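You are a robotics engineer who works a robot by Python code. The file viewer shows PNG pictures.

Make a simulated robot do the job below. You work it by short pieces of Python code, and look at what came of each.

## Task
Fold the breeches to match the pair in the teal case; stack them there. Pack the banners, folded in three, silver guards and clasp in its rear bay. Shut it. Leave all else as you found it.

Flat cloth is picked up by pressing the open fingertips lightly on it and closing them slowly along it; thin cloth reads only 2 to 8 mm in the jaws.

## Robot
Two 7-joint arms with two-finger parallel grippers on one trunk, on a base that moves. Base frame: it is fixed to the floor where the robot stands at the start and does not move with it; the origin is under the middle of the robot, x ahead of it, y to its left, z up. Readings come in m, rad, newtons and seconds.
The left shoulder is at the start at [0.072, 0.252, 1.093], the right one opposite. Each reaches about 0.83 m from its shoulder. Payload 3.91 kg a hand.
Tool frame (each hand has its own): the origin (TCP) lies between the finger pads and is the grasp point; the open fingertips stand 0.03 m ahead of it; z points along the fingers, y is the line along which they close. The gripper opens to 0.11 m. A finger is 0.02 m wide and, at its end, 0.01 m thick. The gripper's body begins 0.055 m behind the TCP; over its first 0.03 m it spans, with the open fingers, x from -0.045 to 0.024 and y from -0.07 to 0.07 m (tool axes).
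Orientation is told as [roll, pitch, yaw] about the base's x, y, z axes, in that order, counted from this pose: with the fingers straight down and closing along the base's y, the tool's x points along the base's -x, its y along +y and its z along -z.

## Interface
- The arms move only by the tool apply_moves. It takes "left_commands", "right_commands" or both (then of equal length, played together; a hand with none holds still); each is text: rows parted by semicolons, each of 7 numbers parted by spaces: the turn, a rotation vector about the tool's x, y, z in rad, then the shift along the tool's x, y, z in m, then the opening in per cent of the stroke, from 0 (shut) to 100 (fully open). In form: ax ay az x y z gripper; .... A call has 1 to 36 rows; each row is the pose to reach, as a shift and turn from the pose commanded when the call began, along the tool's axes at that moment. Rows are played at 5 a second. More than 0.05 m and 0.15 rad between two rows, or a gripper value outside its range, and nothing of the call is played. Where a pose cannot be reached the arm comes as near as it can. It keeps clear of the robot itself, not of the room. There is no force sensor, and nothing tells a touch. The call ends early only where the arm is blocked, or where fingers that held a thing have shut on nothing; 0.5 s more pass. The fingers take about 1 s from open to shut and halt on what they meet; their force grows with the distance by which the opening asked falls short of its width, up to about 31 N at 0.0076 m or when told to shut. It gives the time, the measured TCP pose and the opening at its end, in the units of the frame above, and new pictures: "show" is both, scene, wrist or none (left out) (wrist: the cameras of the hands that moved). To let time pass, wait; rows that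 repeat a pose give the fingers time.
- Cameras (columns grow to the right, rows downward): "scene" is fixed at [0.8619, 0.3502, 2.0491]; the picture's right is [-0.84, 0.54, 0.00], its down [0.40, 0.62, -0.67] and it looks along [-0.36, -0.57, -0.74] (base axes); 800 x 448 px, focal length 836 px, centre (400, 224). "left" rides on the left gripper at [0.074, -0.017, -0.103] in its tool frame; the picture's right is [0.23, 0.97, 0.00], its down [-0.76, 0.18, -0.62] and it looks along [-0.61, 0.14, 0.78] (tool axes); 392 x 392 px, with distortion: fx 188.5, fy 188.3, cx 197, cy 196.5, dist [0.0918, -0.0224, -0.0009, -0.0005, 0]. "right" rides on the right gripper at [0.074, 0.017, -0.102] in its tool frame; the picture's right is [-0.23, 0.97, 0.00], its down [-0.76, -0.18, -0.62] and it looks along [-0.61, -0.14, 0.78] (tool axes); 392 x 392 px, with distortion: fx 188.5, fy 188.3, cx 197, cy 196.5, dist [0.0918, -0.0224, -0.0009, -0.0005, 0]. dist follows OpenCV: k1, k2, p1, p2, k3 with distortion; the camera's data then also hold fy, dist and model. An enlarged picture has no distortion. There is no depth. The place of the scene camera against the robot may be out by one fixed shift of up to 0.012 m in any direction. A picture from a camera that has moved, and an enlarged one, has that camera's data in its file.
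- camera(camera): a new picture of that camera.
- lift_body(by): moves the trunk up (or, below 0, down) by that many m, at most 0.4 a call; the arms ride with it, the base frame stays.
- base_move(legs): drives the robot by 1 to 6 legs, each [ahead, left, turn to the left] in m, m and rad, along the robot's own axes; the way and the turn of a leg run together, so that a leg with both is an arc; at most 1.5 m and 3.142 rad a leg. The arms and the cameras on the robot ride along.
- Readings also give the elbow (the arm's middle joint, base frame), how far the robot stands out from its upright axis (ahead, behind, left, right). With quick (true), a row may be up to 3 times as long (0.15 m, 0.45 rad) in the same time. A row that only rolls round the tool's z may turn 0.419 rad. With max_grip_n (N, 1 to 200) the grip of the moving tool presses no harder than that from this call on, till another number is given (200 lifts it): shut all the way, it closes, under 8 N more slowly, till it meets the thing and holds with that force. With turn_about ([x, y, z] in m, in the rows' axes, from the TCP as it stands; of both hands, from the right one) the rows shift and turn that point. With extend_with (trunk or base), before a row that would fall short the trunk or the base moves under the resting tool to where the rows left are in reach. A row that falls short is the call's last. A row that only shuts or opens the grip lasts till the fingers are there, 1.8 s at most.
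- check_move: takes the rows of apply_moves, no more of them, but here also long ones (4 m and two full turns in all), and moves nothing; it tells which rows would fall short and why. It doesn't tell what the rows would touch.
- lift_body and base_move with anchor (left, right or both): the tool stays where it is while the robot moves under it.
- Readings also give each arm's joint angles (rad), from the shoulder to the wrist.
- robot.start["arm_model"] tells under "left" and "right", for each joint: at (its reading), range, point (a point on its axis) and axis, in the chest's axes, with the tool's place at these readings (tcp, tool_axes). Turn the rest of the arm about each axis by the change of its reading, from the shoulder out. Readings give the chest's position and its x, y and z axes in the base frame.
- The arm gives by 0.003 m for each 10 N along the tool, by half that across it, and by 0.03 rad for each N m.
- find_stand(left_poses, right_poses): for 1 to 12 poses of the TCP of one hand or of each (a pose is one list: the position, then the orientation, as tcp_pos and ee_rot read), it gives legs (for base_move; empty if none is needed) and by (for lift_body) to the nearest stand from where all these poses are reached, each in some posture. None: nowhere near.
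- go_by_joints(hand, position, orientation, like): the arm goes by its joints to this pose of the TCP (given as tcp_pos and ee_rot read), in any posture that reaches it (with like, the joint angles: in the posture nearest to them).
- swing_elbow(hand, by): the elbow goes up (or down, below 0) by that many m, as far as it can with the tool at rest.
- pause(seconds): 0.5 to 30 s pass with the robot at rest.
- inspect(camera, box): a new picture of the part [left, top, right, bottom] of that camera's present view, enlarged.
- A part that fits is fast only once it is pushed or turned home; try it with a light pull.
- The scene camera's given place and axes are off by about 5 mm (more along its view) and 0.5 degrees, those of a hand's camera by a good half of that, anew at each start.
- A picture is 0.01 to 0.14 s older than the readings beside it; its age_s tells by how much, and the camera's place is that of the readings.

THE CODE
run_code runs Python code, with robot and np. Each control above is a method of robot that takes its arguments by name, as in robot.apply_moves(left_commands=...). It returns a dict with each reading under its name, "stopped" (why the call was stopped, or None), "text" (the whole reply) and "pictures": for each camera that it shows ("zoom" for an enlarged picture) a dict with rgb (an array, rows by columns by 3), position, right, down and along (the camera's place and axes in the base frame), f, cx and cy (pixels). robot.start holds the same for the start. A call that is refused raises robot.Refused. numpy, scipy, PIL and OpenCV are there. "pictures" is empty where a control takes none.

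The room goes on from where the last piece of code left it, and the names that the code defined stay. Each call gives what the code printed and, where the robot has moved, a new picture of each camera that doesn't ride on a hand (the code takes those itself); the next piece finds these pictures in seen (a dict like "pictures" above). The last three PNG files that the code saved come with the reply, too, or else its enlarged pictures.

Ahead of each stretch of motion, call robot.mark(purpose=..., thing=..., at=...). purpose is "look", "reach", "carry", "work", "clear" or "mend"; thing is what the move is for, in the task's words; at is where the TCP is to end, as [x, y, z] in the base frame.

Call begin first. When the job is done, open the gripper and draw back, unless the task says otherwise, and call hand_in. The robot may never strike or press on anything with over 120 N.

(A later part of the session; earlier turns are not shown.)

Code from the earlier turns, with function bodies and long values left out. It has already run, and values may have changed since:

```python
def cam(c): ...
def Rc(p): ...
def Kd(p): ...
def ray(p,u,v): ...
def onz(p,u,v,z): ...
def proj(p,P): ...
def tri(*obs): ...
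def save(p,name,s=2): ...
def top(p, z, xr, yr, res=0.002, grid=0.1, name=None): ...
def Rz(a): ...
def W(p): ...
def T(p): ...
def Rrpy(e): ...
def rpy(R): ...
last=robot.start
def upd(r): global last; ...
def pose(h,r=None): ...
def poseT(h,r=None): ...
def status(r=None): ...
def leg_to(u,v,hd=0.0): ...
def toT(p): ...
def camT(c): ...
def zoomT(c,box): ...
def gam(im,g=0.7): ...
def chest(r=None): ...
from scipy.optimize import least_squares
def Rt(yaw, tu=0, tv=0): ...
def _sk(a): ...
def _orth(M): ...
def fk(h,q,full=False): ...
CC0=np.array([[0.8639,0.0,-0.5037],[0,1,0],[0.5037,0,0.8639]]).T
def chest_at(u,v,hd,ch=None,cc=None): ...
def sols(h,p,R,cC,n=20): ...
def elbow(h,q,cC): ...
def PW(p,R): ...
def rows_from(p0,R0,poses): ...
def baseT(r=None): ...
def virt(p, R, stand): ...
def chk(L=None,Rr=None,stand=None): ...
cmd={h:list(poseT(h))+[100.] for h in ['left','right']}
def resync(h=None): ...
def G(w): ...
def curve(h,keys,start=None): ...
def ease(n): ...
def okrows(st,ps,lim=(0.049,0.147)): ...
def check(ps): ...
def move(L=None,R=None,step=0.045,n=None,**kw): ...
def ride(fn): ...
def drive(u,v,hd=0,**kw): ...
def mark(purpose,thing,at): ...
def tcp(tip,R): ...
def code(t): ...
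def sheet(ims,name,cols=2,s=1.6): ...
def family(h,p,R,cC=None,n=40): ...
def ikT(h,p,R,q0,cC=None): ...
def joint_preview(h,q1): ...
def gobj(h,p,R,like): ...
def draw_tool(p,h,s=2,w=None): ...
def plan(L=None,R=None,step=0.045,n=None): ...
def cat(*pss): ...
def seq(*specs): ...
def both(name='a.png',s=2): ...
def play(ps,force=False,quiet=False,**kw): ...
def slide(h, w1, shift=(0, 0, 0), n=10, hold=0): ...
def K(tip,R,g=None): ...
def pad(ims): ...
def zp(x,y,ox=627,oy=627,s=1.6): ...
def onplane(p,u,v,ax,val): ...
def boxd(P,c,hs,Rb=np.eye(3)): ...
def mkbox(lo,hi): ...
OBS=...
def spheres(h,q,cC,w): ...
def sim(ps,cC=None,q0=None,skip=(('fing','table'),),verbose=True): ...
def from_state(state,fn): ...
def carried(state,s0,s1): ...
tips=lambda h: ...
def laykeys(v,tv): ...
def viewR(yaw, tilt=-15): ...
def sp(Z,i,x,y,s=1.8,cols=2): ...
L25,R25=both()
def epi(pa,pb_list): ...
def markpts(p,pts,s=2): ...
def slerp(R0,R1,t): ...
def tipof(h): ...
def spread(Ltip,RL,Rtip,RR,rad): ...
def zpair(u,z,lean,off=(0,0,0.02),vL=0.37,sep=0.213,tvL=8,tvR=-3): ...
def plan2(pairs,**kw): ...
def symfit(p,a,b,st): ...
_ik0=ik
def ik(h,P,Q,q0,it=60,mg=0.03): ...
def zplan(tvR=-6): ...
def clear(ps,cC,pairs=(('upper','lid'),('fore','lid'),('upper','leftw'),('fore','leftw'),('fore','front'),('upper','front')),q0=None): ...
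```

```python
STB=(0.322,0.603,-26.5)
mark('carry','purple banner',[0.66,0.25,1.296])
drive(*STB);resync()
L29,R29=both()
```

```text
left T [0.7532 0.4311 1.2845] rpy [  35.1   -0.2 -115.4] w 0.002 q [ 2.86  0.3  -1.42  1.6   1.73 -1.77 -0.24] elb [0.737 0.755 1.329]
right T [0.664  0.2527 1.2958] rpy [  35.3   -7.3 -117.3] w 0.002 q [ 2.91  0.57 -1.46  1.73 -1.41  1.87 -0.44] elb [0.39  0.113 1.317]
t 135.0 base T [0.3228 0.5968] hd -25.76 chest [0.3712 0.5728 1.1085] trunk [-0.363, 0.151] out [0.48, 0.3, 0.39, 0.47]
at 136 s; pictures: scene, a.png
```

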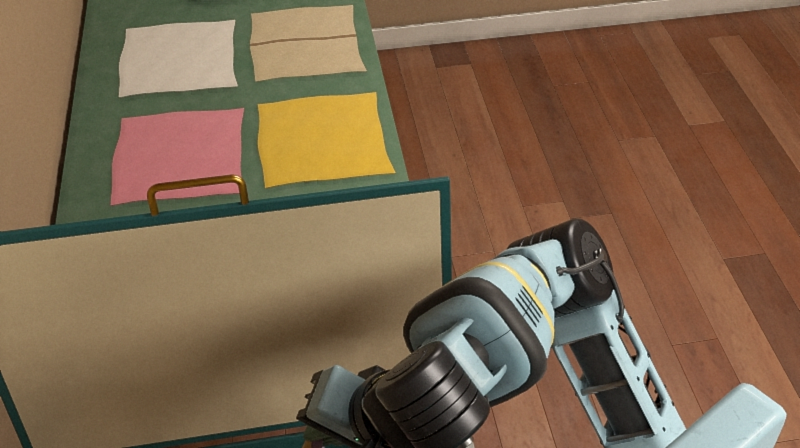

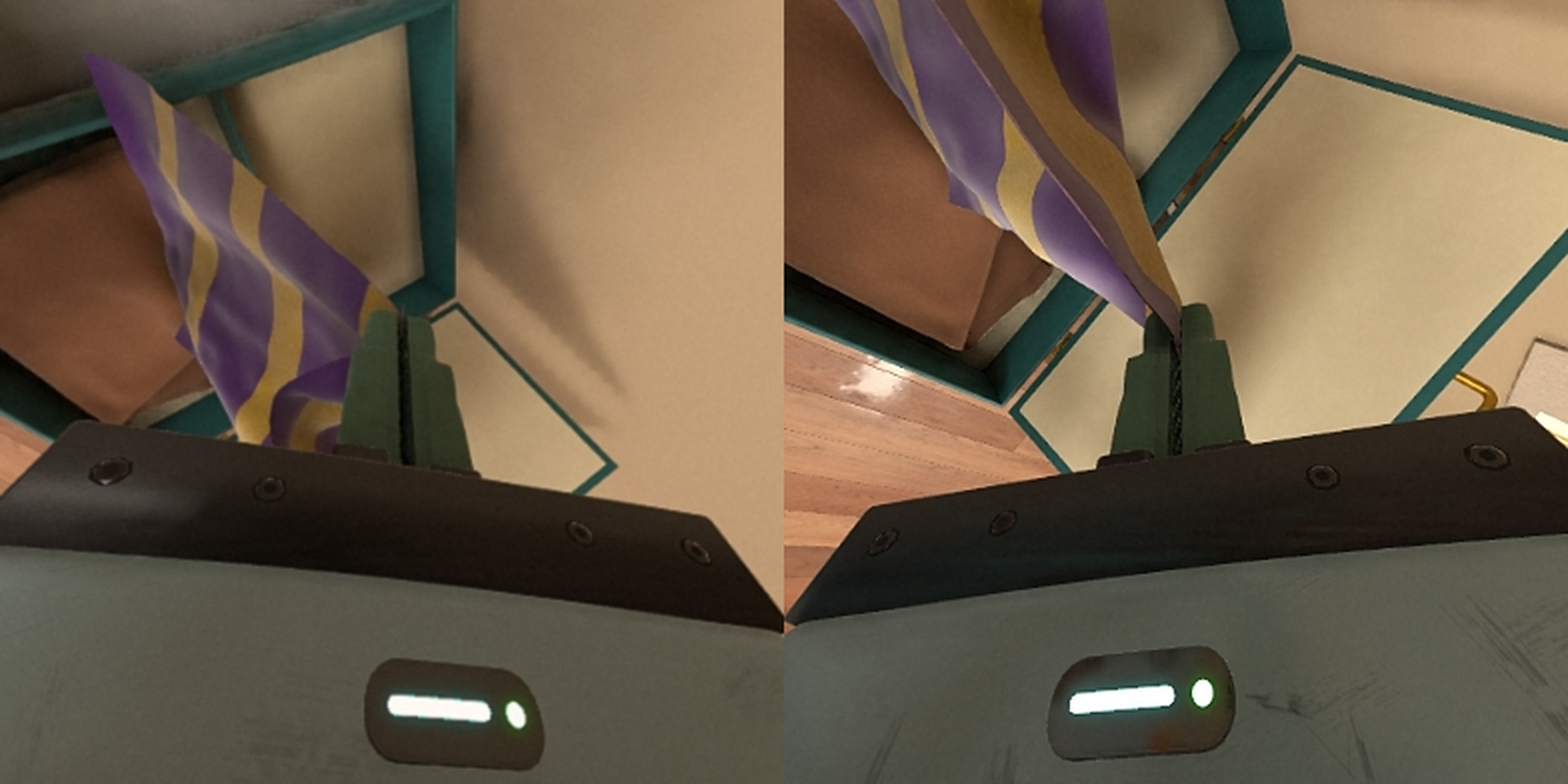

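```python
ps=plan2([zpair(0.88,1.265,44,tvR=-6,sep=0.208),zpair(0.96,1.245,50,tvR=-6),zpair(1.0,1.165,53,tvR=-6)],step=0.03)
print(np.linalg.norm(tips('left')-tips('right'),axis=1).round(3));sim(ps)
mark('carry','purple banner',[0.976,0.16,1.203])
play(ps)
robot.pause(seconds=0.5) if False else None
L30,R30=both()
```

```text
[0.202 0.2   0.199 0.199 0.201 0.204 0.208 0.211 0.213 0.214 0.215 0.214 0.214 0.214]
  left ikerr 0.000 close: [('fing-wall', (0.149, 13)), ('body-wall', (0.18, 13)), ('wrist-wall', (0.218, 13))] elb end [0.74 0.64 1.26] q end [ 2.64  0.   -1.89  1.01  1.26 -1.57 -0.21] lim [0.09 0.31 0.67 0.81 1.15 0.15 2.64]
  right ikerr 0.000 close: [('upper-lid', (0.123, 4)), ('fore-lid', (0.123, 4)), ('fing-wall', (0.149, 13))] elb end [0.54 0.16 1.21] q end [ 2.42  0.23 -1.47  0.81 -1.71  1.02 -1.38] lim [0.08 0.59 1.09 0.64 1.15 0.17 1.52]
left at [0.9763 0.3675 1.1827] err mm [ 0.2  1.1 -0.1] rot err 0.007 w 0.002 q [ 2.64  0.   -1.88  1.01  1.26 -1.58 -0.21] elb [0.75 0.64 1.26]
right at [0.9762 0.1595 1.2032] err mm [ 0.1 -0.2  0.3] rot err 0.005 w 0.002 q [ 2.42  0.23 -1.45  0.8  -1.72  1.03 -1.39] elb [0.54 0.16 1.21]
rows 14 t 139.2 chest z 1.1081
at 140 s; pictures: scene, a.png
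```

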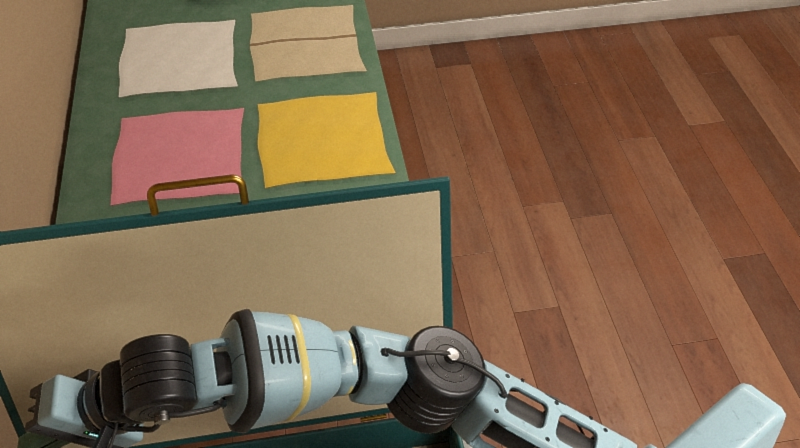

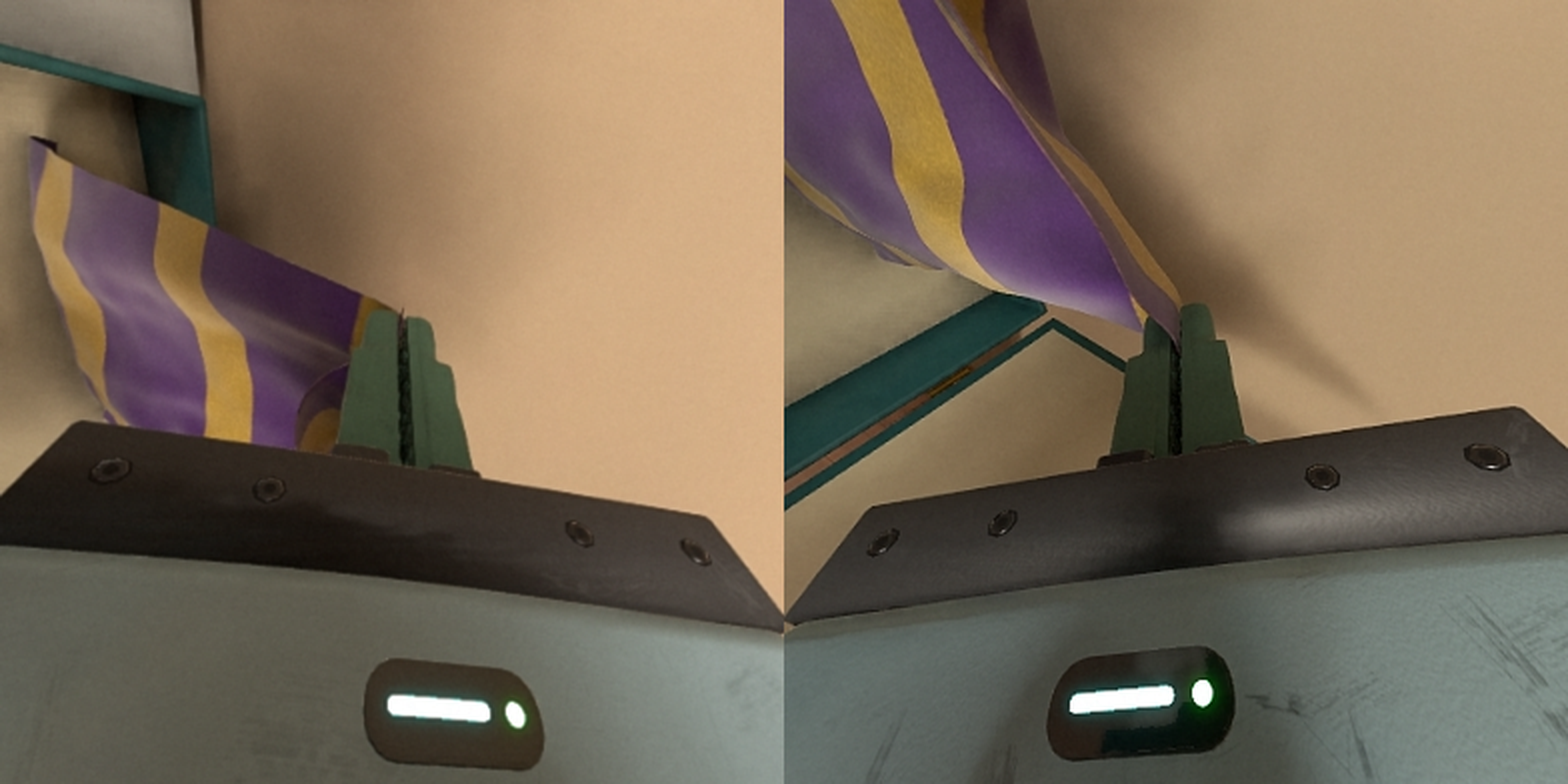

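```python
Z30=[zoomT('left',[0,40,80,120]),zoomT('left',[0,140,90,230]),zoomT('right',[0,70,90,160])]
sheet([gam(z['rgb'],0.7) for z in Z30],'a.png',s=1.8)
L30=camT('left');R30=camT('right')
for nm,px in [('BL',(56,152)),('curl',(31,137)),('s3 low',(47,152)),('s3 up',(73,166)),('s2 low',(159,203)),('s2 up',(209,225)),('s1 low',(362,294))]:
    print(nm,onplane(L30,px[0]/2,px[1]/2,1,0.386),onplane(L30,px[0]/2,px[1]/2,0,1.0),onz(L30,px[0]/2,px[1]/2,0.835))
```

```text
BL [1.0035 0.386  0.879 ] [1.     0.3872 0.8891] [1.0186 0.3808 0.835 ]
curl [1.013  0.386  0.8145] [1.     0.3902 0.8558] [1.0065 0.3881 0.835 ]
s3 low [0.9969 0.386  0.8843] [1.     0.3849 0.8751] [1.0133 0.38   0.835 ]
s3 up [0.9922 0.386  0.93  ] [1.     0.383  0.9087] [1.0269 0.3728 0.835 ]
s2 low [0.992  0.386  1.0182] [1.     0.383  1.0025] [1.0853 0.3505 0.835 ]
s2 up [0.9913 0.386  1.0597] [1.     0.3827 1.0458] [1.1314 0.3324 0.835 ]
s1 low [0.9874 0.386  1.1558] [1.     0.381  1.1461] [1.4031 0.2211 0.835 ]
at 140 s; pictures: a.png
```

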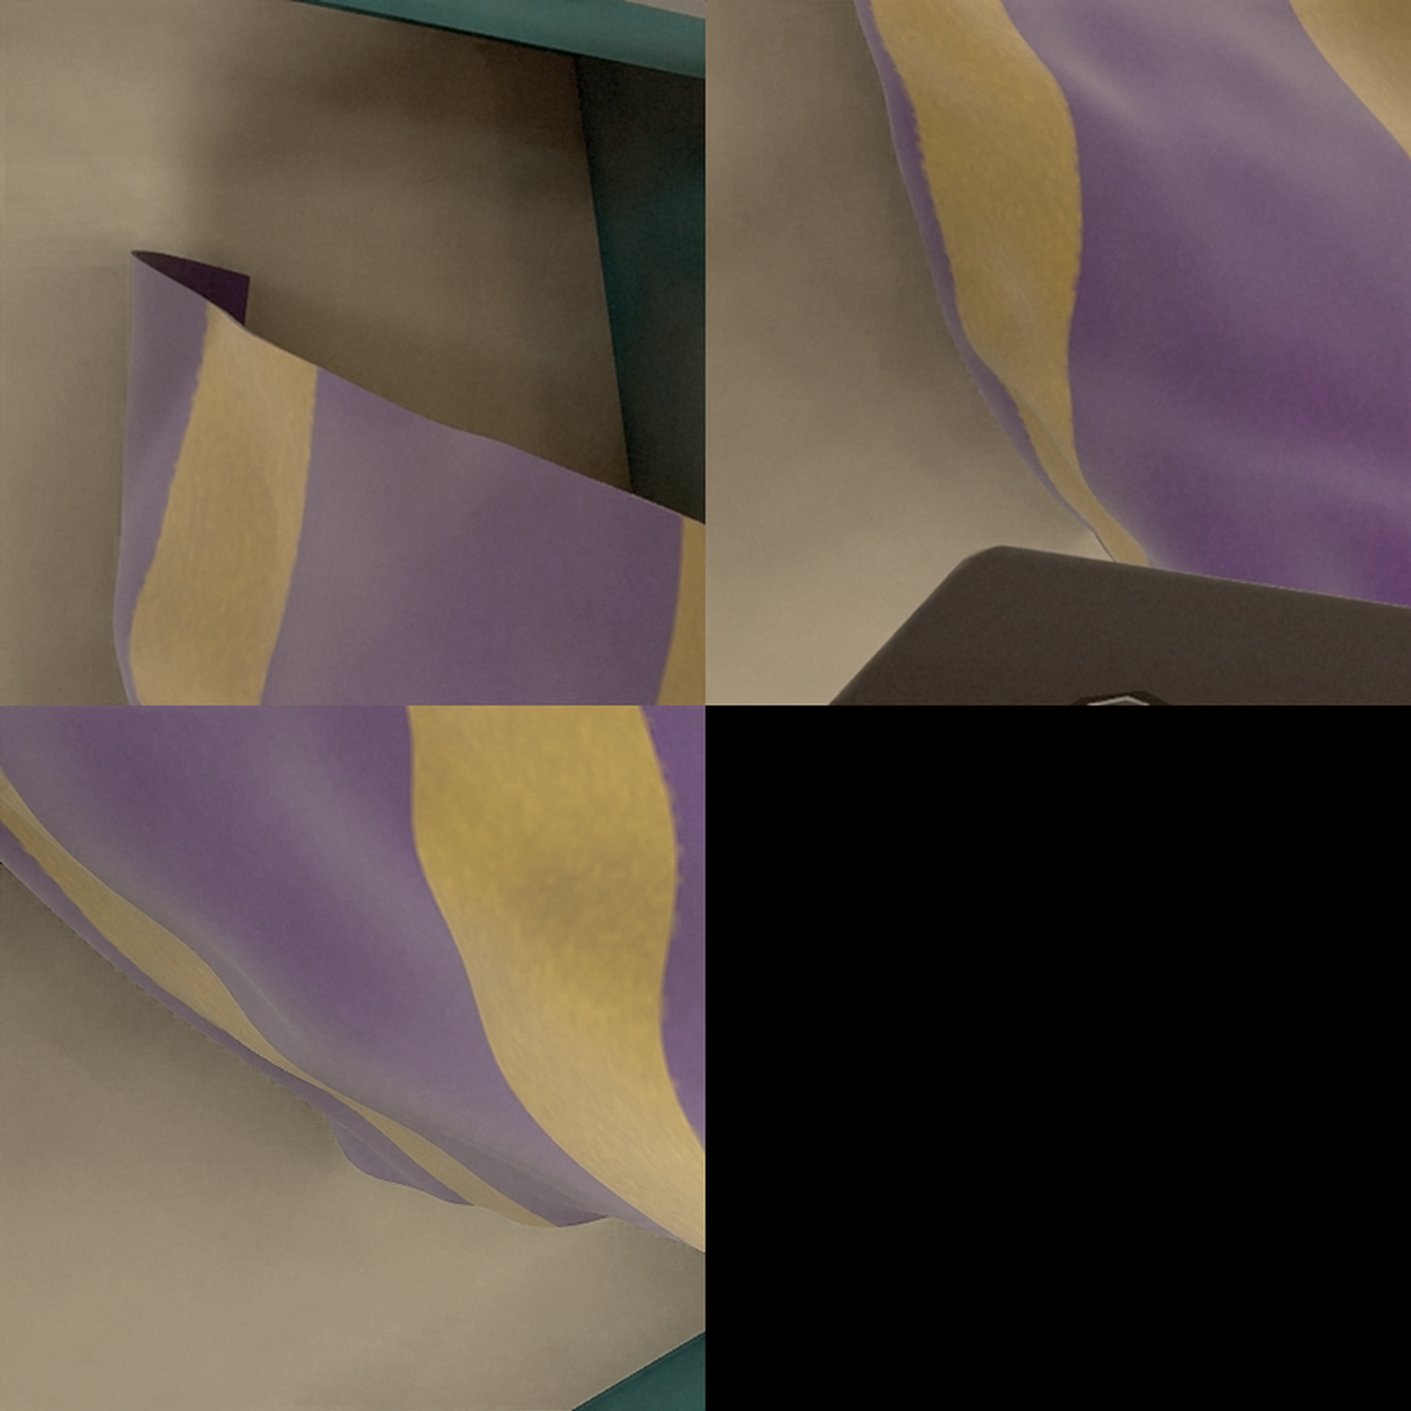

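```python
ps=plan2([zpair(0.972,1.148,48,tvR=-6),zpair(0.92,1.10,36,tvR=-6),zpair(0.865,1.032,22,tvR=-6)],step=0.02)
sim(ps)
mark('work','purple banner',[0.854,0.16,1.08])
play(ps)
L31,R31=both()
save(gam(top(L31,0.812,(0.75,1.12),(0.1,0.47),0.0005,0.05)),'b.png',1)
```

```text
left ikerr 0.000 close: [('fing-leftw', (0.133, 9)), ('fing-wall', (0.158, 0)), ('fing-div', (0.177, 9))] elb end [0.77 0.65 1.22] q end [ 2.48  0.06 -1.72  1.27  1.6  -1.73  0.03] lim [0.33 0.41 0.69 1.   1.26 0.27 2.8 ]
  right ikerr 0.000 close: [('upper-lid', (0.082, 9)), ('fore-lid', (0.082, 9)), ('body-lid', (0.141, 9))] elb end [0.49 0.1  1.19] q end [ 2.38  0.46 -1.56  1.26 -1.6   1.45 -1.21] lim [0.54 0.66 1.01 0.83 1.13 0.55 1.65]
left at [0.854  0.3669 1.0591] err mm [ 0.2  0.9 -0.4] rot err 0.004 w 0.002 q [ 2.48  0.07 -1.71  1.28  1.59 -1.74  0.03] elb [0.77 0.65 1.22]
right at [0.8544 0.1601 1.0792] err mm [ 0.6 -0.  -0.5] rot err 0.003 w 0.002 q [ 2.39  0.46 -1.58  1.25 -1.58  1.44 -1.22] elb [0.49 0.1  1.19]
rows 10 t 142.5 chest z 1.1085
at 143 s; pictures: scene, a.png, b.png
```

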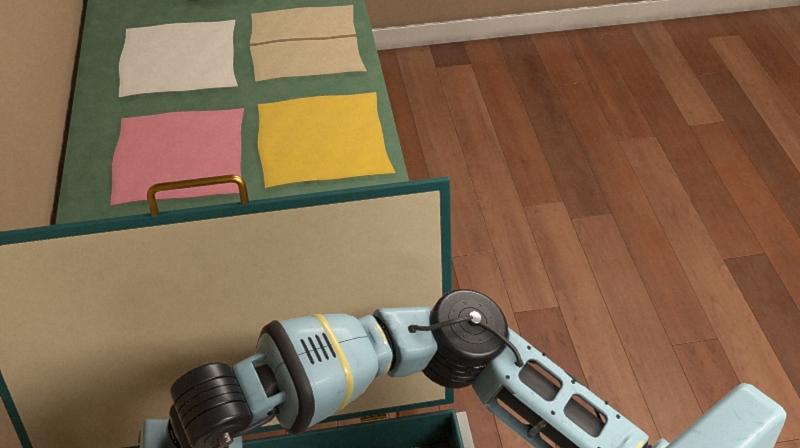

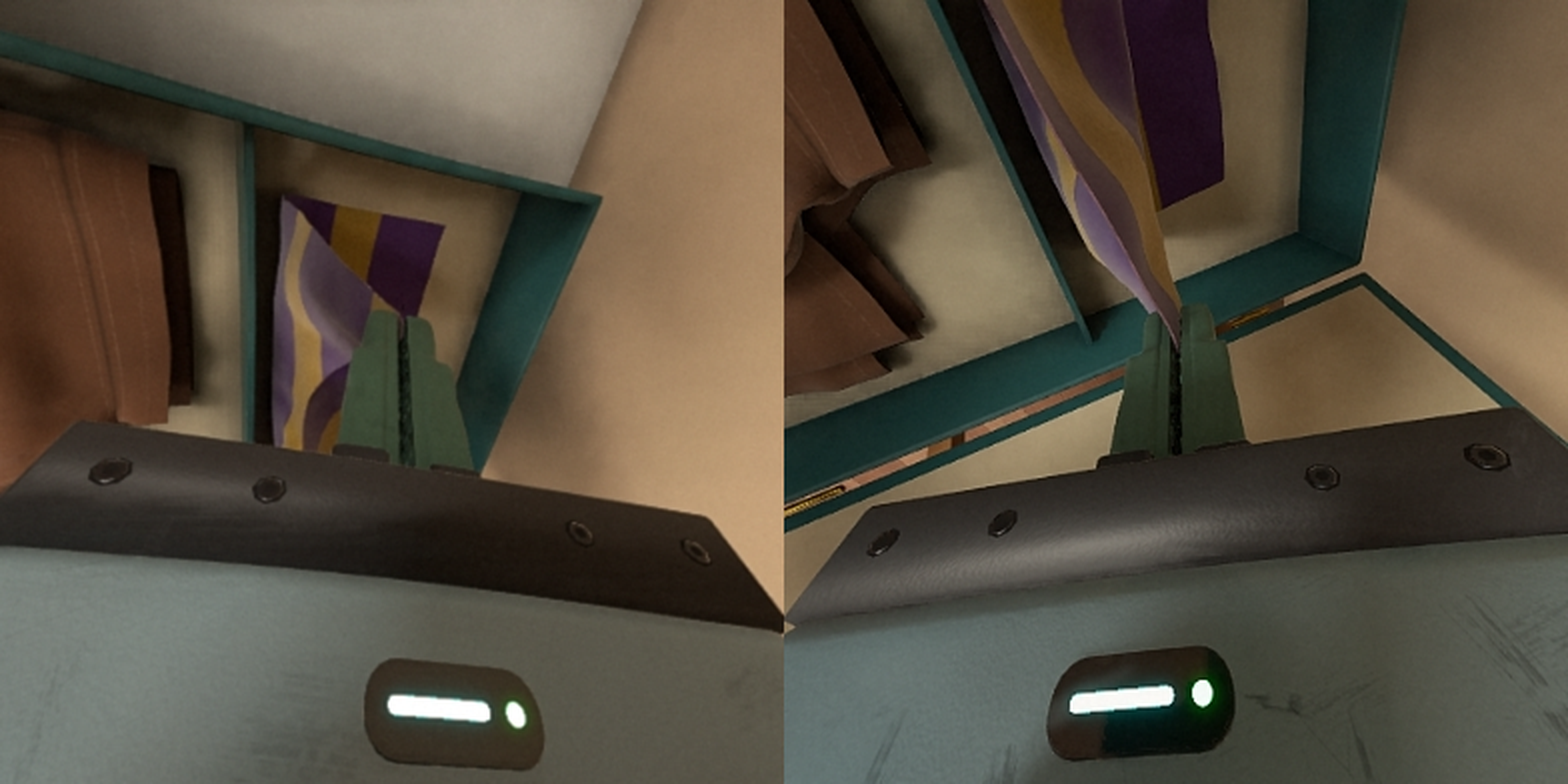

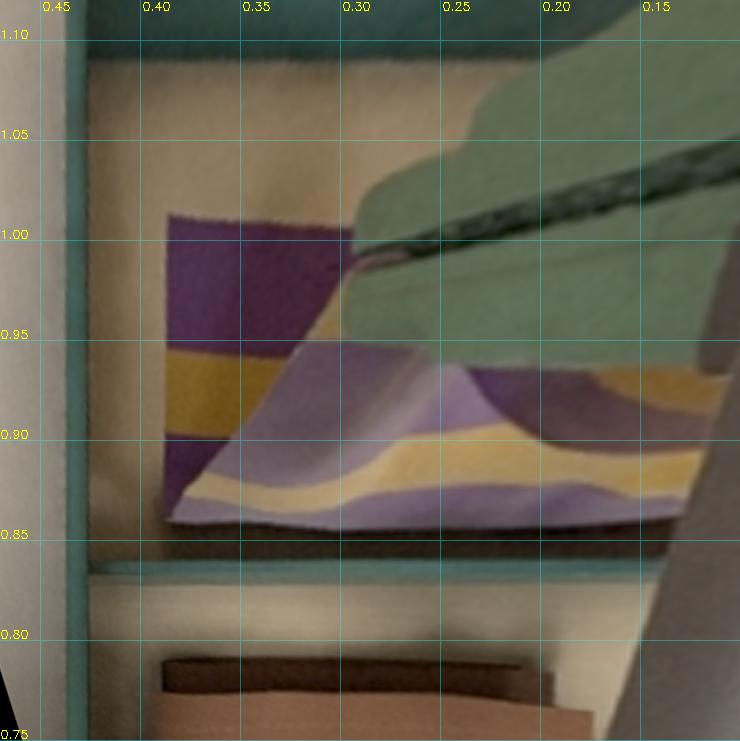

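```python
print('BR',onz(R31,(1223-784)/2,180/2,0.811),'BL',onz(L31,445/2,225/2,0.811),'floor corner',onz(R31,(1297-784)/2,232/2,0.81),onz(L31,520/2,195/2,0.81))
ps=plan2([zpair(0.90,1.03,27,tvR=-6,off=(0,0,0.015)),zpair(0.96,0.972,33,tvR=-6,off=(0,0,0.015)),zpair(1.014,0.908,38,tvR=-6,off=(0,0,0.015))],step=0.02)
sim(ps)
mark('work','purple banner',[0.996,0.16,0.947])
play(ps)
L32,R32=both()
save(pad([gam(top(L32,0.815,(0.78,1.12),(0.1,0.47),0.0005,0.05)),gam(top(R32,0.815,(0.78,1.12),(0.02,0.3),0.0005,0.05))]),'b.png',1)
```

```text
BR [1.0086 0.1251 0.811 ] BL [1.0128 0.3868 0.811 ] floor corner [1.0924 0.0458 0.81  ] [1.0904 0.4234 0.81  ]
  left ikerr 0.000 close: [('fing-leftw', (0.045, 11)), ('body-leftw', (0.051, 11)), ('fing-rear', (0.074, 11))] elb end [0.79 0.63 1.14] q end [ 2.25  0.03 -1.96  1.    1.22 -1.39 -0.07] lim [0.49 0.43 0.61 0.96 1.29 0.28 2.93]
  right ikerr 0.000 close: [('fing-rear', (0.077, 11)), ('upper-lid', (0.086, 0)), ('fore-lid', (0.086, 0))] elb end [0.57 0.18 1.1 ] q end [ 2.1   0.13 -1.6   0.68 -1.75  0.91 -1.41] lim [0.59 0.54 0.96 0.65 1.11 0.59 1.6 ]
left at [0.9957 0.3674 0.9318] err mm [0.1 1.2 0.4] rot err 0.006 w 0.002 q [ 2.25  0.03 -1.96  1.    1.23 -1.39 -0.07] elb [0.79 0.63 1.14]
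right at [0.9961 0.1596 0.9462] err mm [ 0.6 -0.3 -0.3] rot err 0.005 w 0.002 q [ 2.09  0.13 -1.58  0.67 -1.75  0.92 -1.41] elb [0.57 0.18 1.1 ]
rows 12 t 145.9 chest z 1.1081
at 146 s; pictures: scene, a.png, b.png
```

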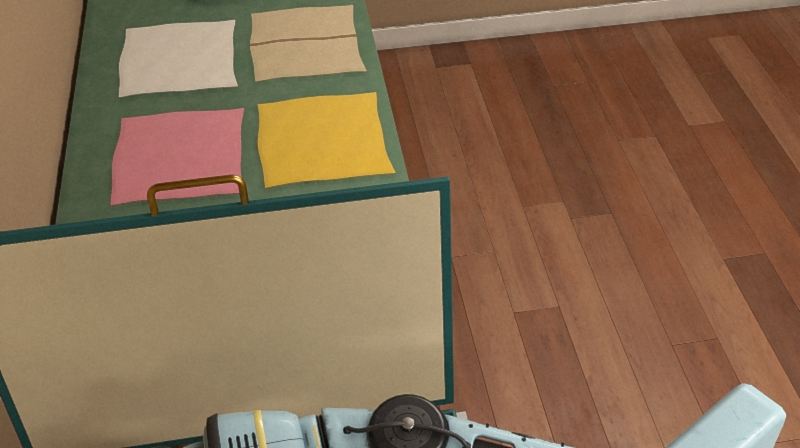

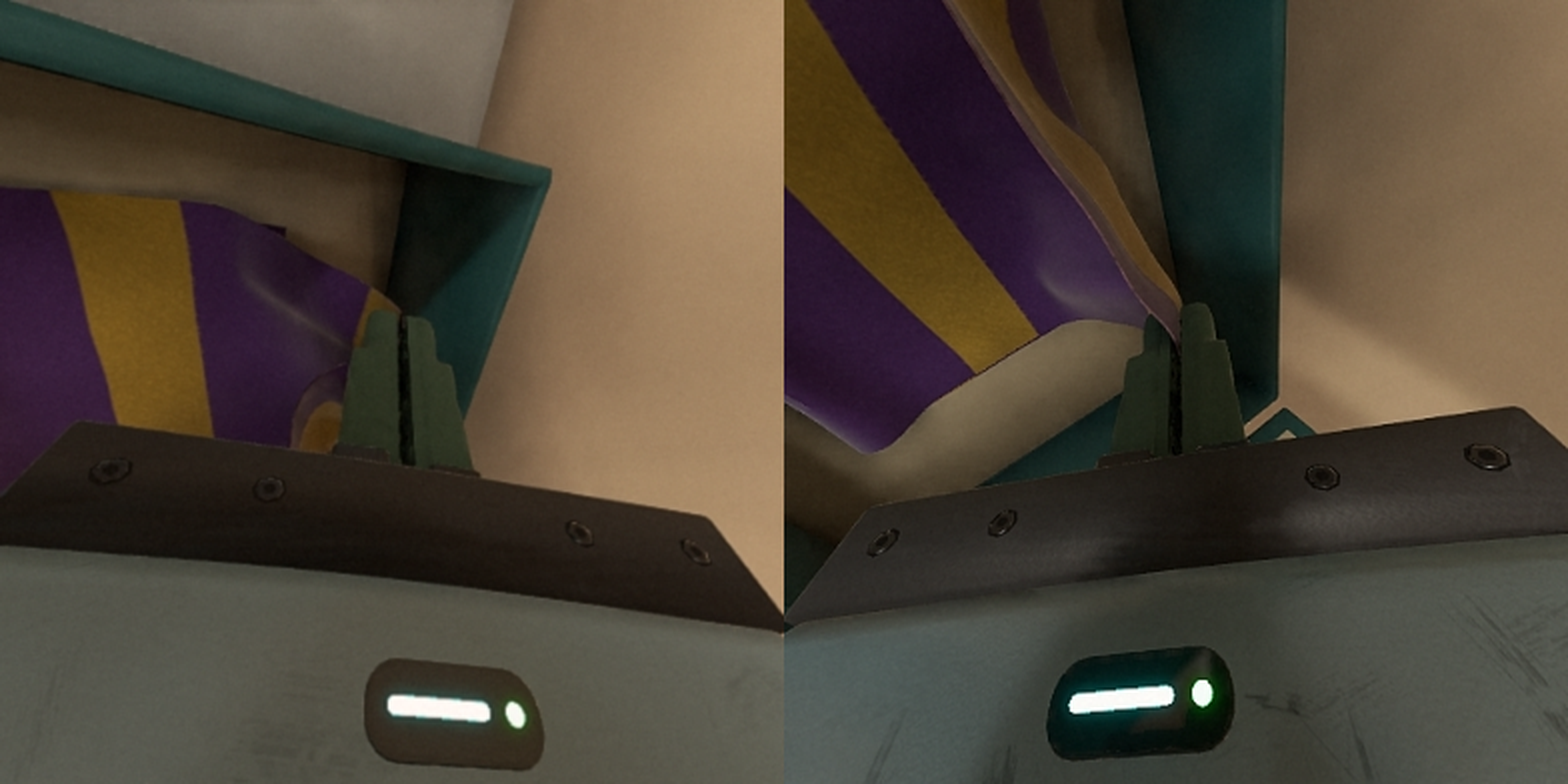

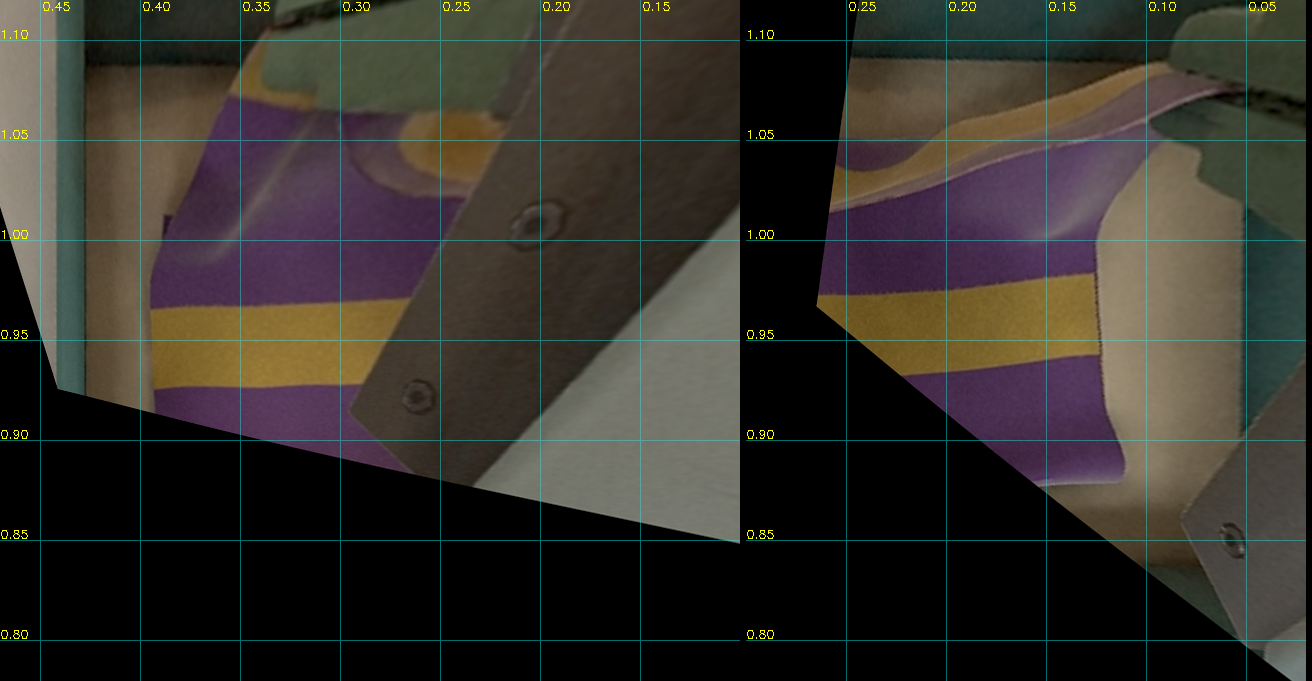

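```python
ps=plan2([zpair(0.992,0.886,37,tvR=-6,off=(-0.004,0,0.008),vL=0.372,sep=0.222),zpair(0.956,0.852,33,tvR=-6,off=(-0.01,0,0.004),vL=0.373,sep=0.228),zpair(0.926,0.834,29,tvR=-6,off=(-0.012,0,0.0),vL=0.373,sep=0.23)],step=0.016)
sim(ps)
mark('work','purple banner',[0.90,0.146,0.86])
play(ps)
L33,R33=both()
save(pad([gam(top(L33,0.82,(0.78,1.12),(0.1,0.47),0.0005,0.05),0.6),gam(top(R33,0.82,(0.78,1.12),(0.02,0.3),0.0005,0.05),0.6)]),'b.png',1)
```

```text
left ikerr 0.000 close: [('body-div', (0.018, 8)), ('cam-leftw', (0.023, 8)), ('body-leftw', (0.036, 4))] elb end [0.79 0.64 1.12] q end [ 2.18  0.06 -1.95  1.23  1.27 -1.43  0.13] lim [0.72 0.43 0.6  0.99 1.59 0.58 2.87]
  right ikerr 0.000 close: [('body-div', (0.024, 8)), ('fing-div', (0.043, 8)), ('upper-lid', (0.052, 8))] elb end [0.51 0.1  1.08] q end [ 2.03  0.43 -1.7   1.19 -1.86  0.97 -1.14] lim [0.88 0.56 0.86 0.7  1.   1.04 1.62]
left at [0.9112 0.3694 0.8599] err mm [-0.3  0.4 -0.1] rot err 0.001 w 0.002 q [ 2.18  0.06 -1.95  1.23  1.28 -1.43  0.13] elb [0.79 0.64 1.12]
right at [0.8994 0.1455 0.8598] err mm [-0.1 -0.5 -0.3] rot err 0.006 w 0.002 q [ 2.03  0.44 -1.7   1.2  -1.87  0.96 -1.15] elb [0.51 0.1  1.07]
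rows 9 t 148.2 chest z 1.1087
at 148 s; pictures: scene, a.png, b.png
```

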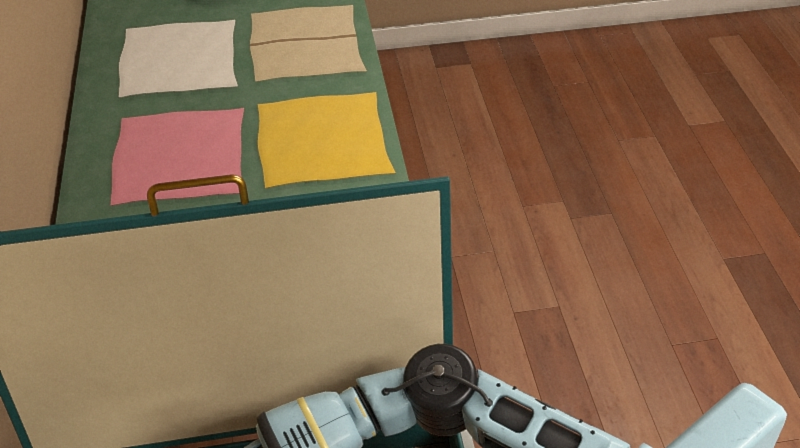

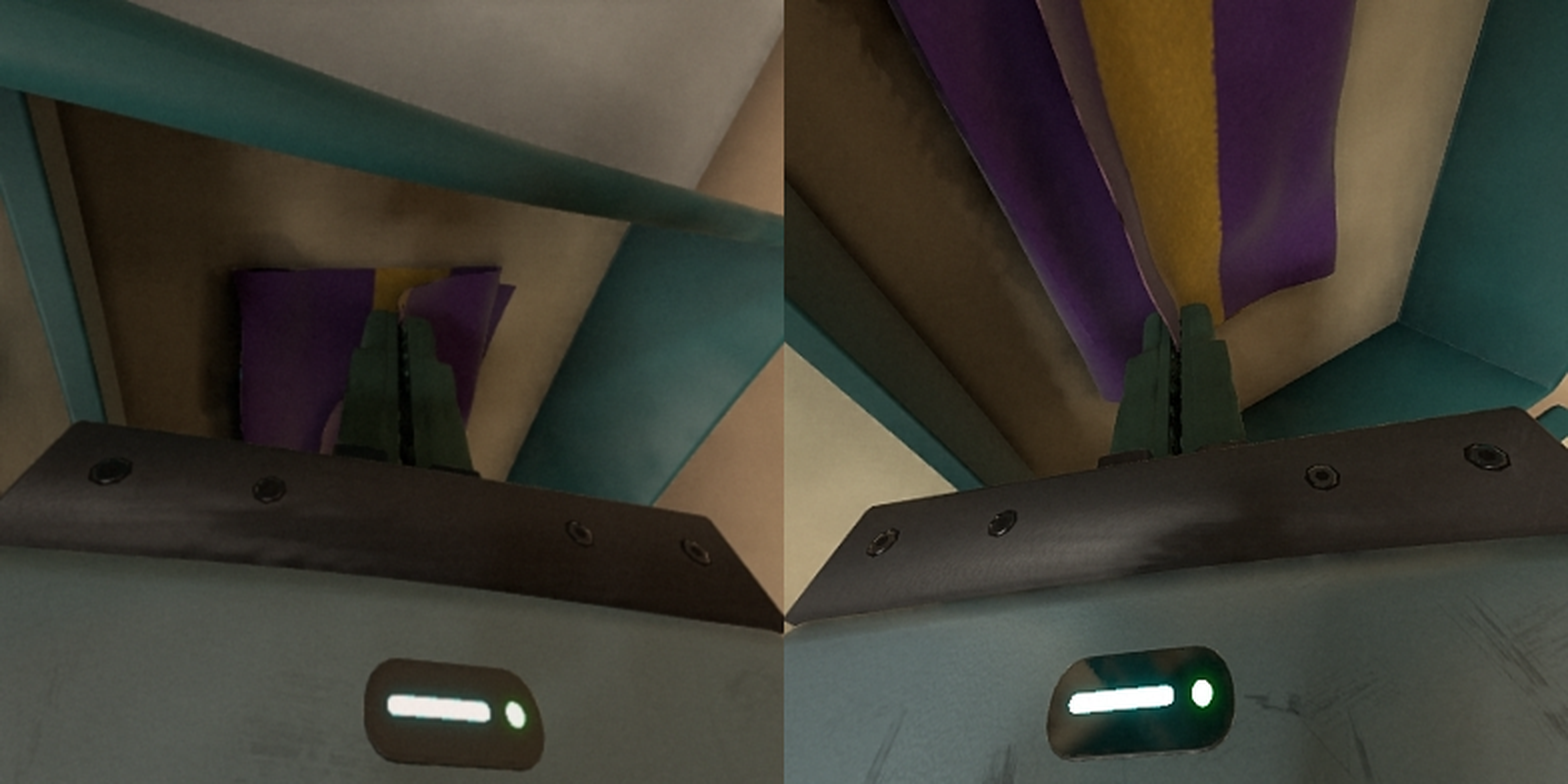

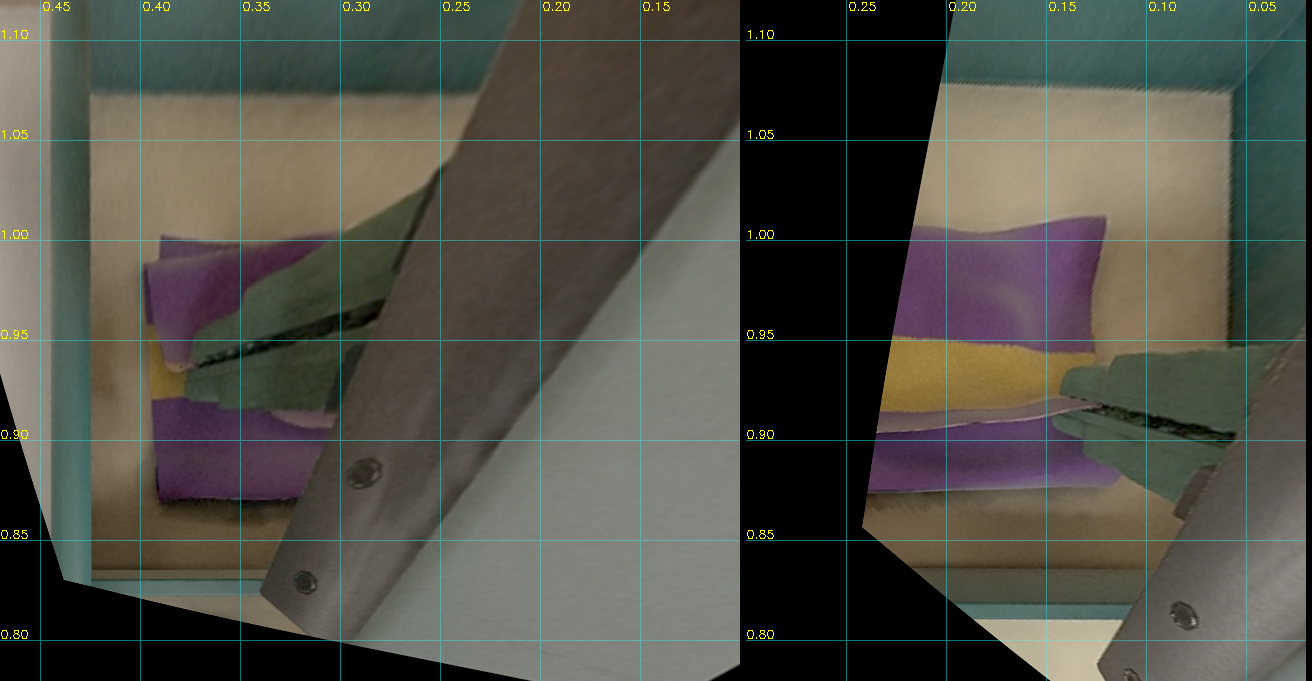

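```python
def release_back(up_L,up_R,w=0.036):
    a={h:slide(h,w,cmd[h][1][:,1]*0.009,3) for h in cmd}
    tl=a['left'][-1][0]+0.03*cmd['left'][1][:,2];tr=a['right'][-1][0]+0.03*cmd['right'][1][:,2]
    d=np.array([-0.04,0,0.034])
    return seq(a,dict(L=[K(tl+d,cmd['left'][1])],R=[K(tr+d,slerp(cmd['right'][1],up_R[1],0.3))],step=0.02),dict(L=[up_L],R=[up_R]))
ps=release_back(K([0.90,0.39,1.04],Rt(-90,15,0),G(0.06)),K([0.86,0.19,1.04],Rt(-90,15,-5),G(0.06)))
sim(ps)
mark('clear','purple banner',[0.85,0.19,1.07])
play(ps)
L34,R34=both()
save(pad([gam(top(L34,0.82,(0.78,1.12),(0.05,0.47),0.0005,0.05),0.6),gam(top(R34,0.82,(0.78,1.12),(0.02,0.3),0.0005,0.05),0.6)]),'b.png',1)
```

```text
left ikerr 0.000 close: [('body-div', (0.02, 0)), ('cam-leftw', (0.024, 0)), ('fing-div', (0.035, 5))] elb end [0.8  0.69 1.21] q end [ 2.45  0.21 -1.65  1.26  1.64 -1.65 -0.09] lim [0.52 0.46 0.62 1.14 1.22 0.36 2.8 ]
  right ikerr 0.000 close: [('body-div', (0.024, 0)), ('fing-div', (0.024, 6)), ('upper-lid', (0.043, 6))] elb end [0.51 0.12 1.19] q end [ 2.38  0.37 -1.58  1.19 -1.53  1.54 -1.19] lim [0.59 0.77 0.87 1.11 1.   0.46 1.81]
left at [0.8926 0.3909 1.0692] err mm [0.4 0.9 0.2] rot err 0.005 w 0.0597 q [ 2.46  0.22 -1.67  1.27  1.66 -1.64 -0.08] elb [0.8  0.69 1.22]
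right at [0.8525 0.1925 1.069 ] err mm [ 0.2 -0.1  0.1] rot err 0.003 w 0.0597 q [ 2.39  0.37 -1.6   1.19 -1.52  1.54 -1.2 ] elb [0.51 0.12 1.19]
rows 12 t 151.3 chest z 1.1088
at 151 s; pictures: scene, a.png, b.png
```

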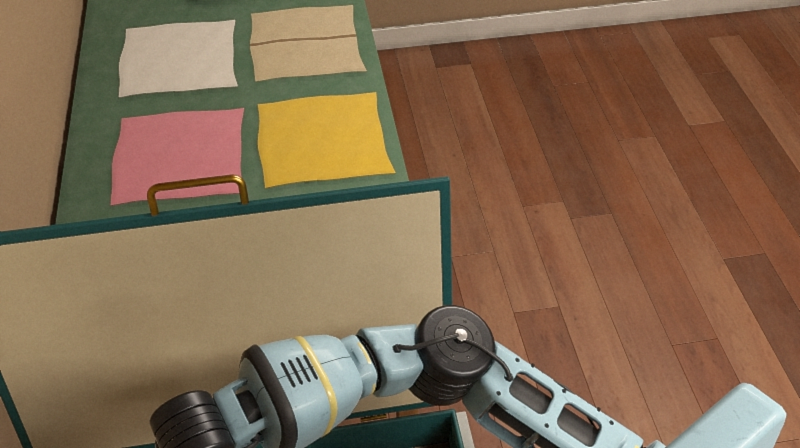

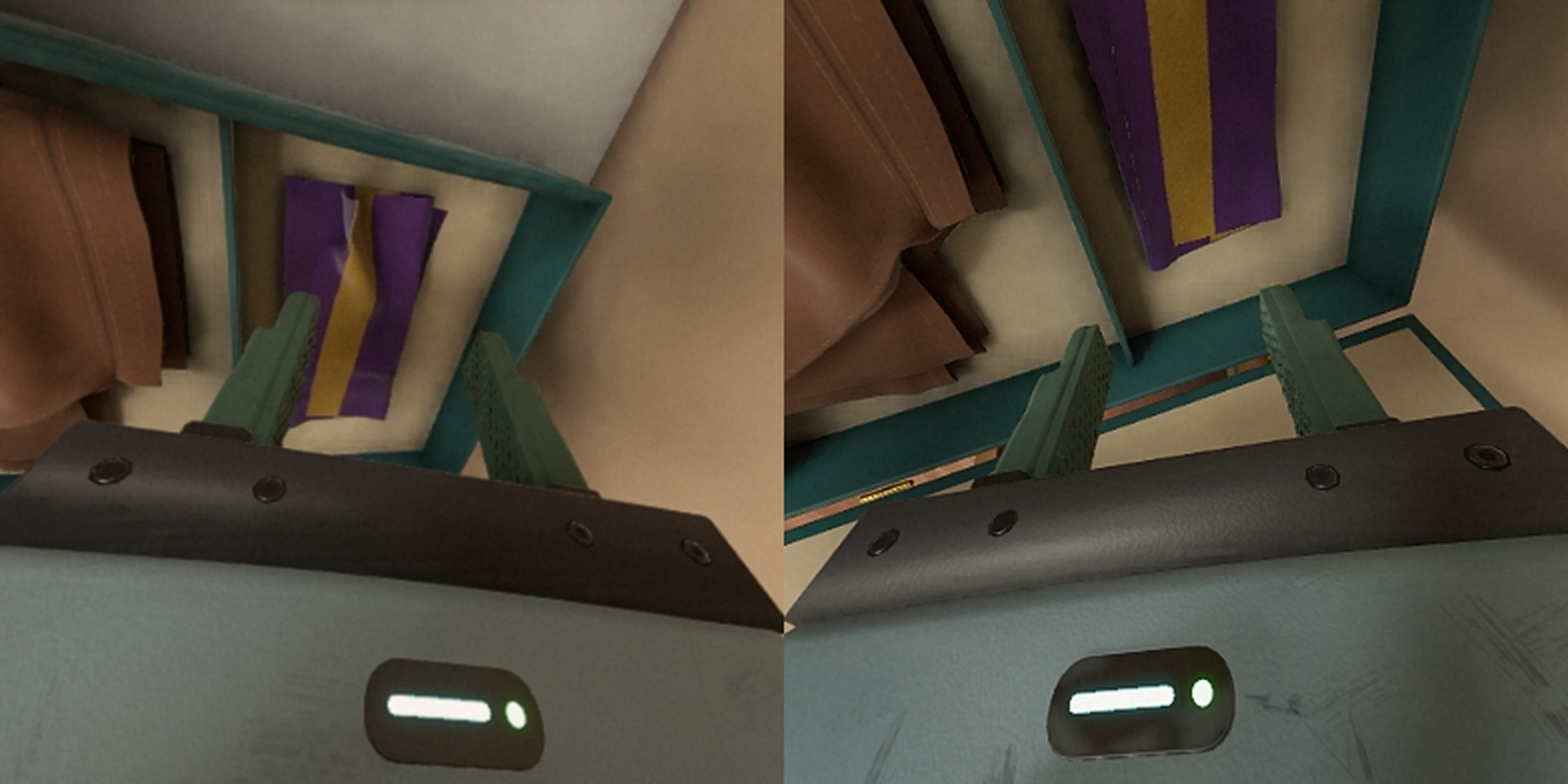

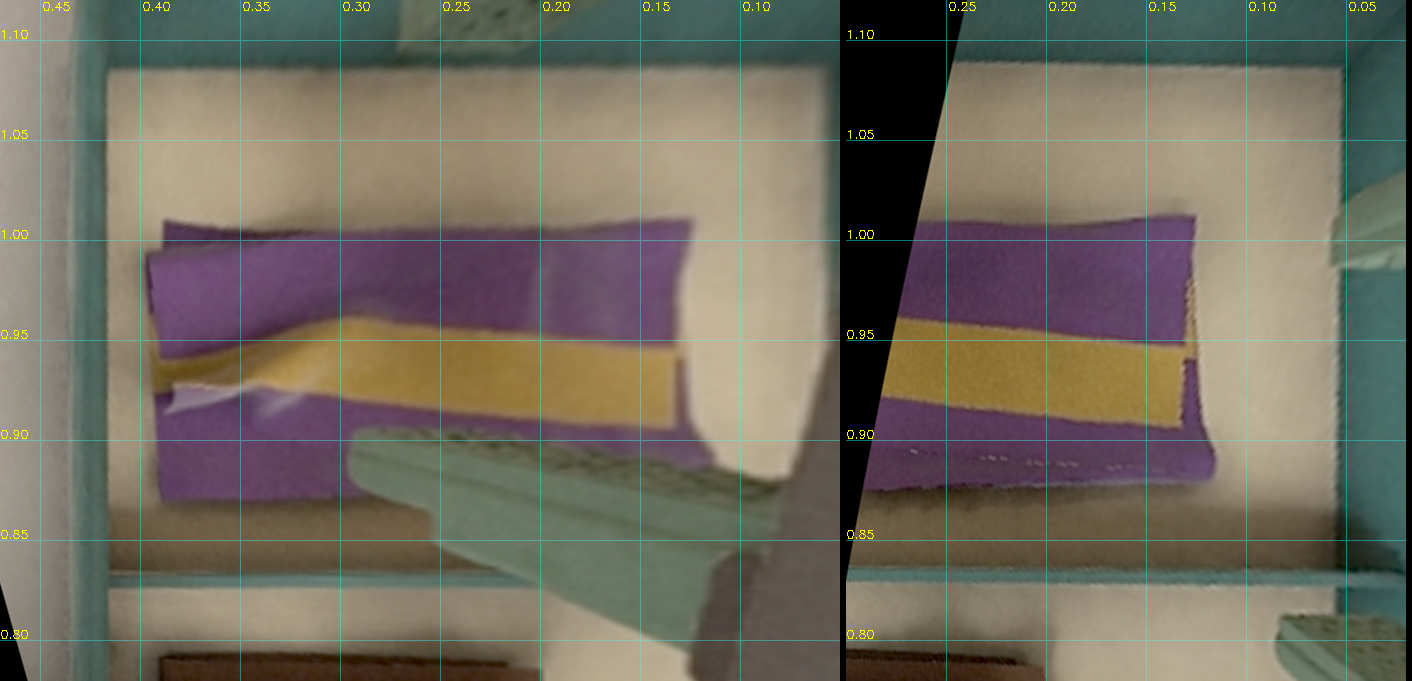

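```python
z=zoomT('left',[135,75,235,175]);save(gam(z['rgb'],0.55),'a.png',2.5)
```

```text
at 151 s; pictures: a.png
```

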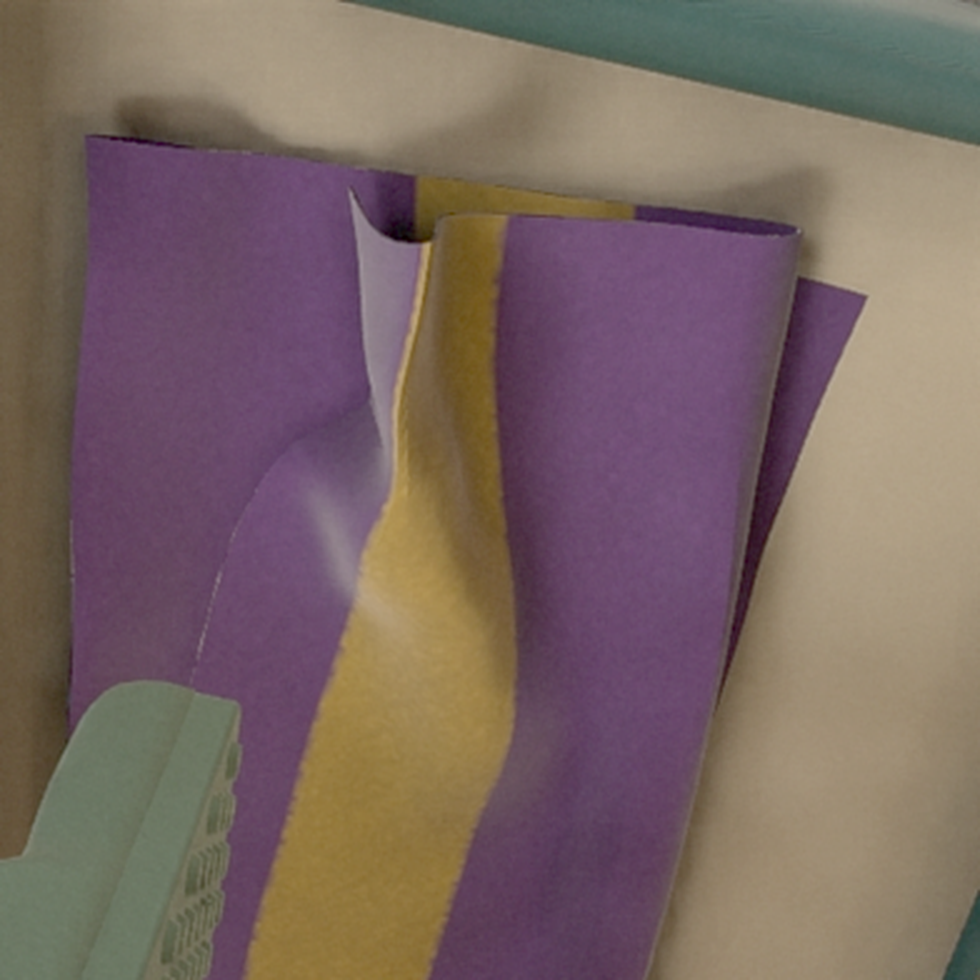

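```python
for nm,px,zz in [('corner',(350,187),0.818),('apex edge',(430,243),0.835),('apex mid',(398,440),0.835),('far foot',(503,230),0.817),('far foot2',(500,450),0.817),('tail',(365,395),0.817),('tail2',(290,445),0.817),('tail3',(230,550),0.817)]:
    print(nm,onz(z,px[0]/2.5,px[1]/2.5,zz))
resync()
Rs=Rt(-90,0,6)
ps=seq(dict(L=[K([0.926,0.362,0.85],Rs,G(0.024))]),dict(L=[K([0.926,0.362,0.8125],Rs)],step=0.012))
sim(ps);print(check(ps)['text'])
```

```text
corner [0.9129 0.3894 0.818 ]
apex edge [0.9241 0.3871 0.835 ]
apex mid [0.9241 0.3545 0.835 ]
far foot [0.9406 0.3872 0.817 ]
far foot2 [0.9478 0.3495 0.817 ]
tail [0.9209 0.3556 0.817 ]
tail2 [0.9086 0.3447 0.817 ]
tail3 [0.9    0.3235 0.817 ]
  left ikerr 0.000 close: [('cam-leftw', (0.026, 8)), ('wrist-leftw', (0.042, 8)), ('fing-leftw', (0.044, 2))] elb end [0.77 0.6  1.08] q end [ 2.04 -0.06 -1.77  0.63  1.66 -1.51 -0.43] lim [0.56 0.34 0.79 0.59 1.18 0.39 2.57]
every row is in reach
at 151 s; pictures: scene
```

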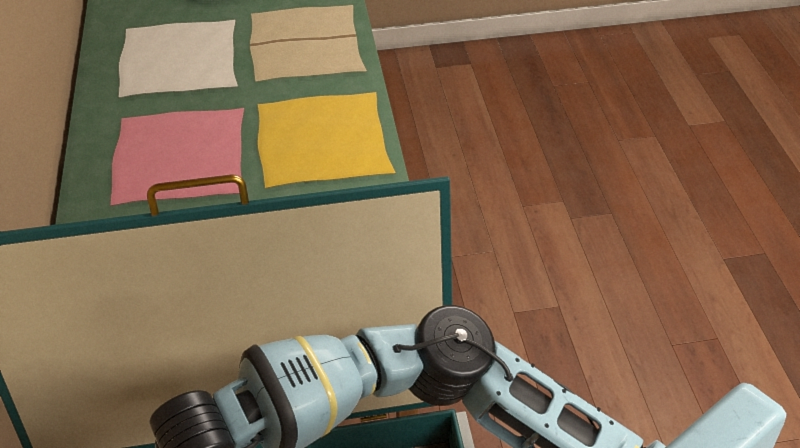

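```python
Rs=Rt(-90,0,3)
mark('mend','purple banner',[0.933,0.347,0.843])
play(seq(dict(L=[K([0.932,0.348,0.85],Rs,G(0.028))]),dict(L=[K([0.932,0.348,0.8125],Rs)],step=0.012)))
za=zoomT('left',[120,100,280,260]);save(gam(za['rgb'],0.55),'a.png',2)
```

```text
left at [0.9314 0.3469 0.8422] err mm [-0.6  0.5 -0.3] rot err 0.005 w 0.0281 q [ 2.02 -0.1  -1.72  0.55  1.62 -1.48 -0.48] elb [0.76 0.59 1.07]
rows 9 t 153.6 chest z 1.1089
at 154 s; pictures: scene, a.png
```

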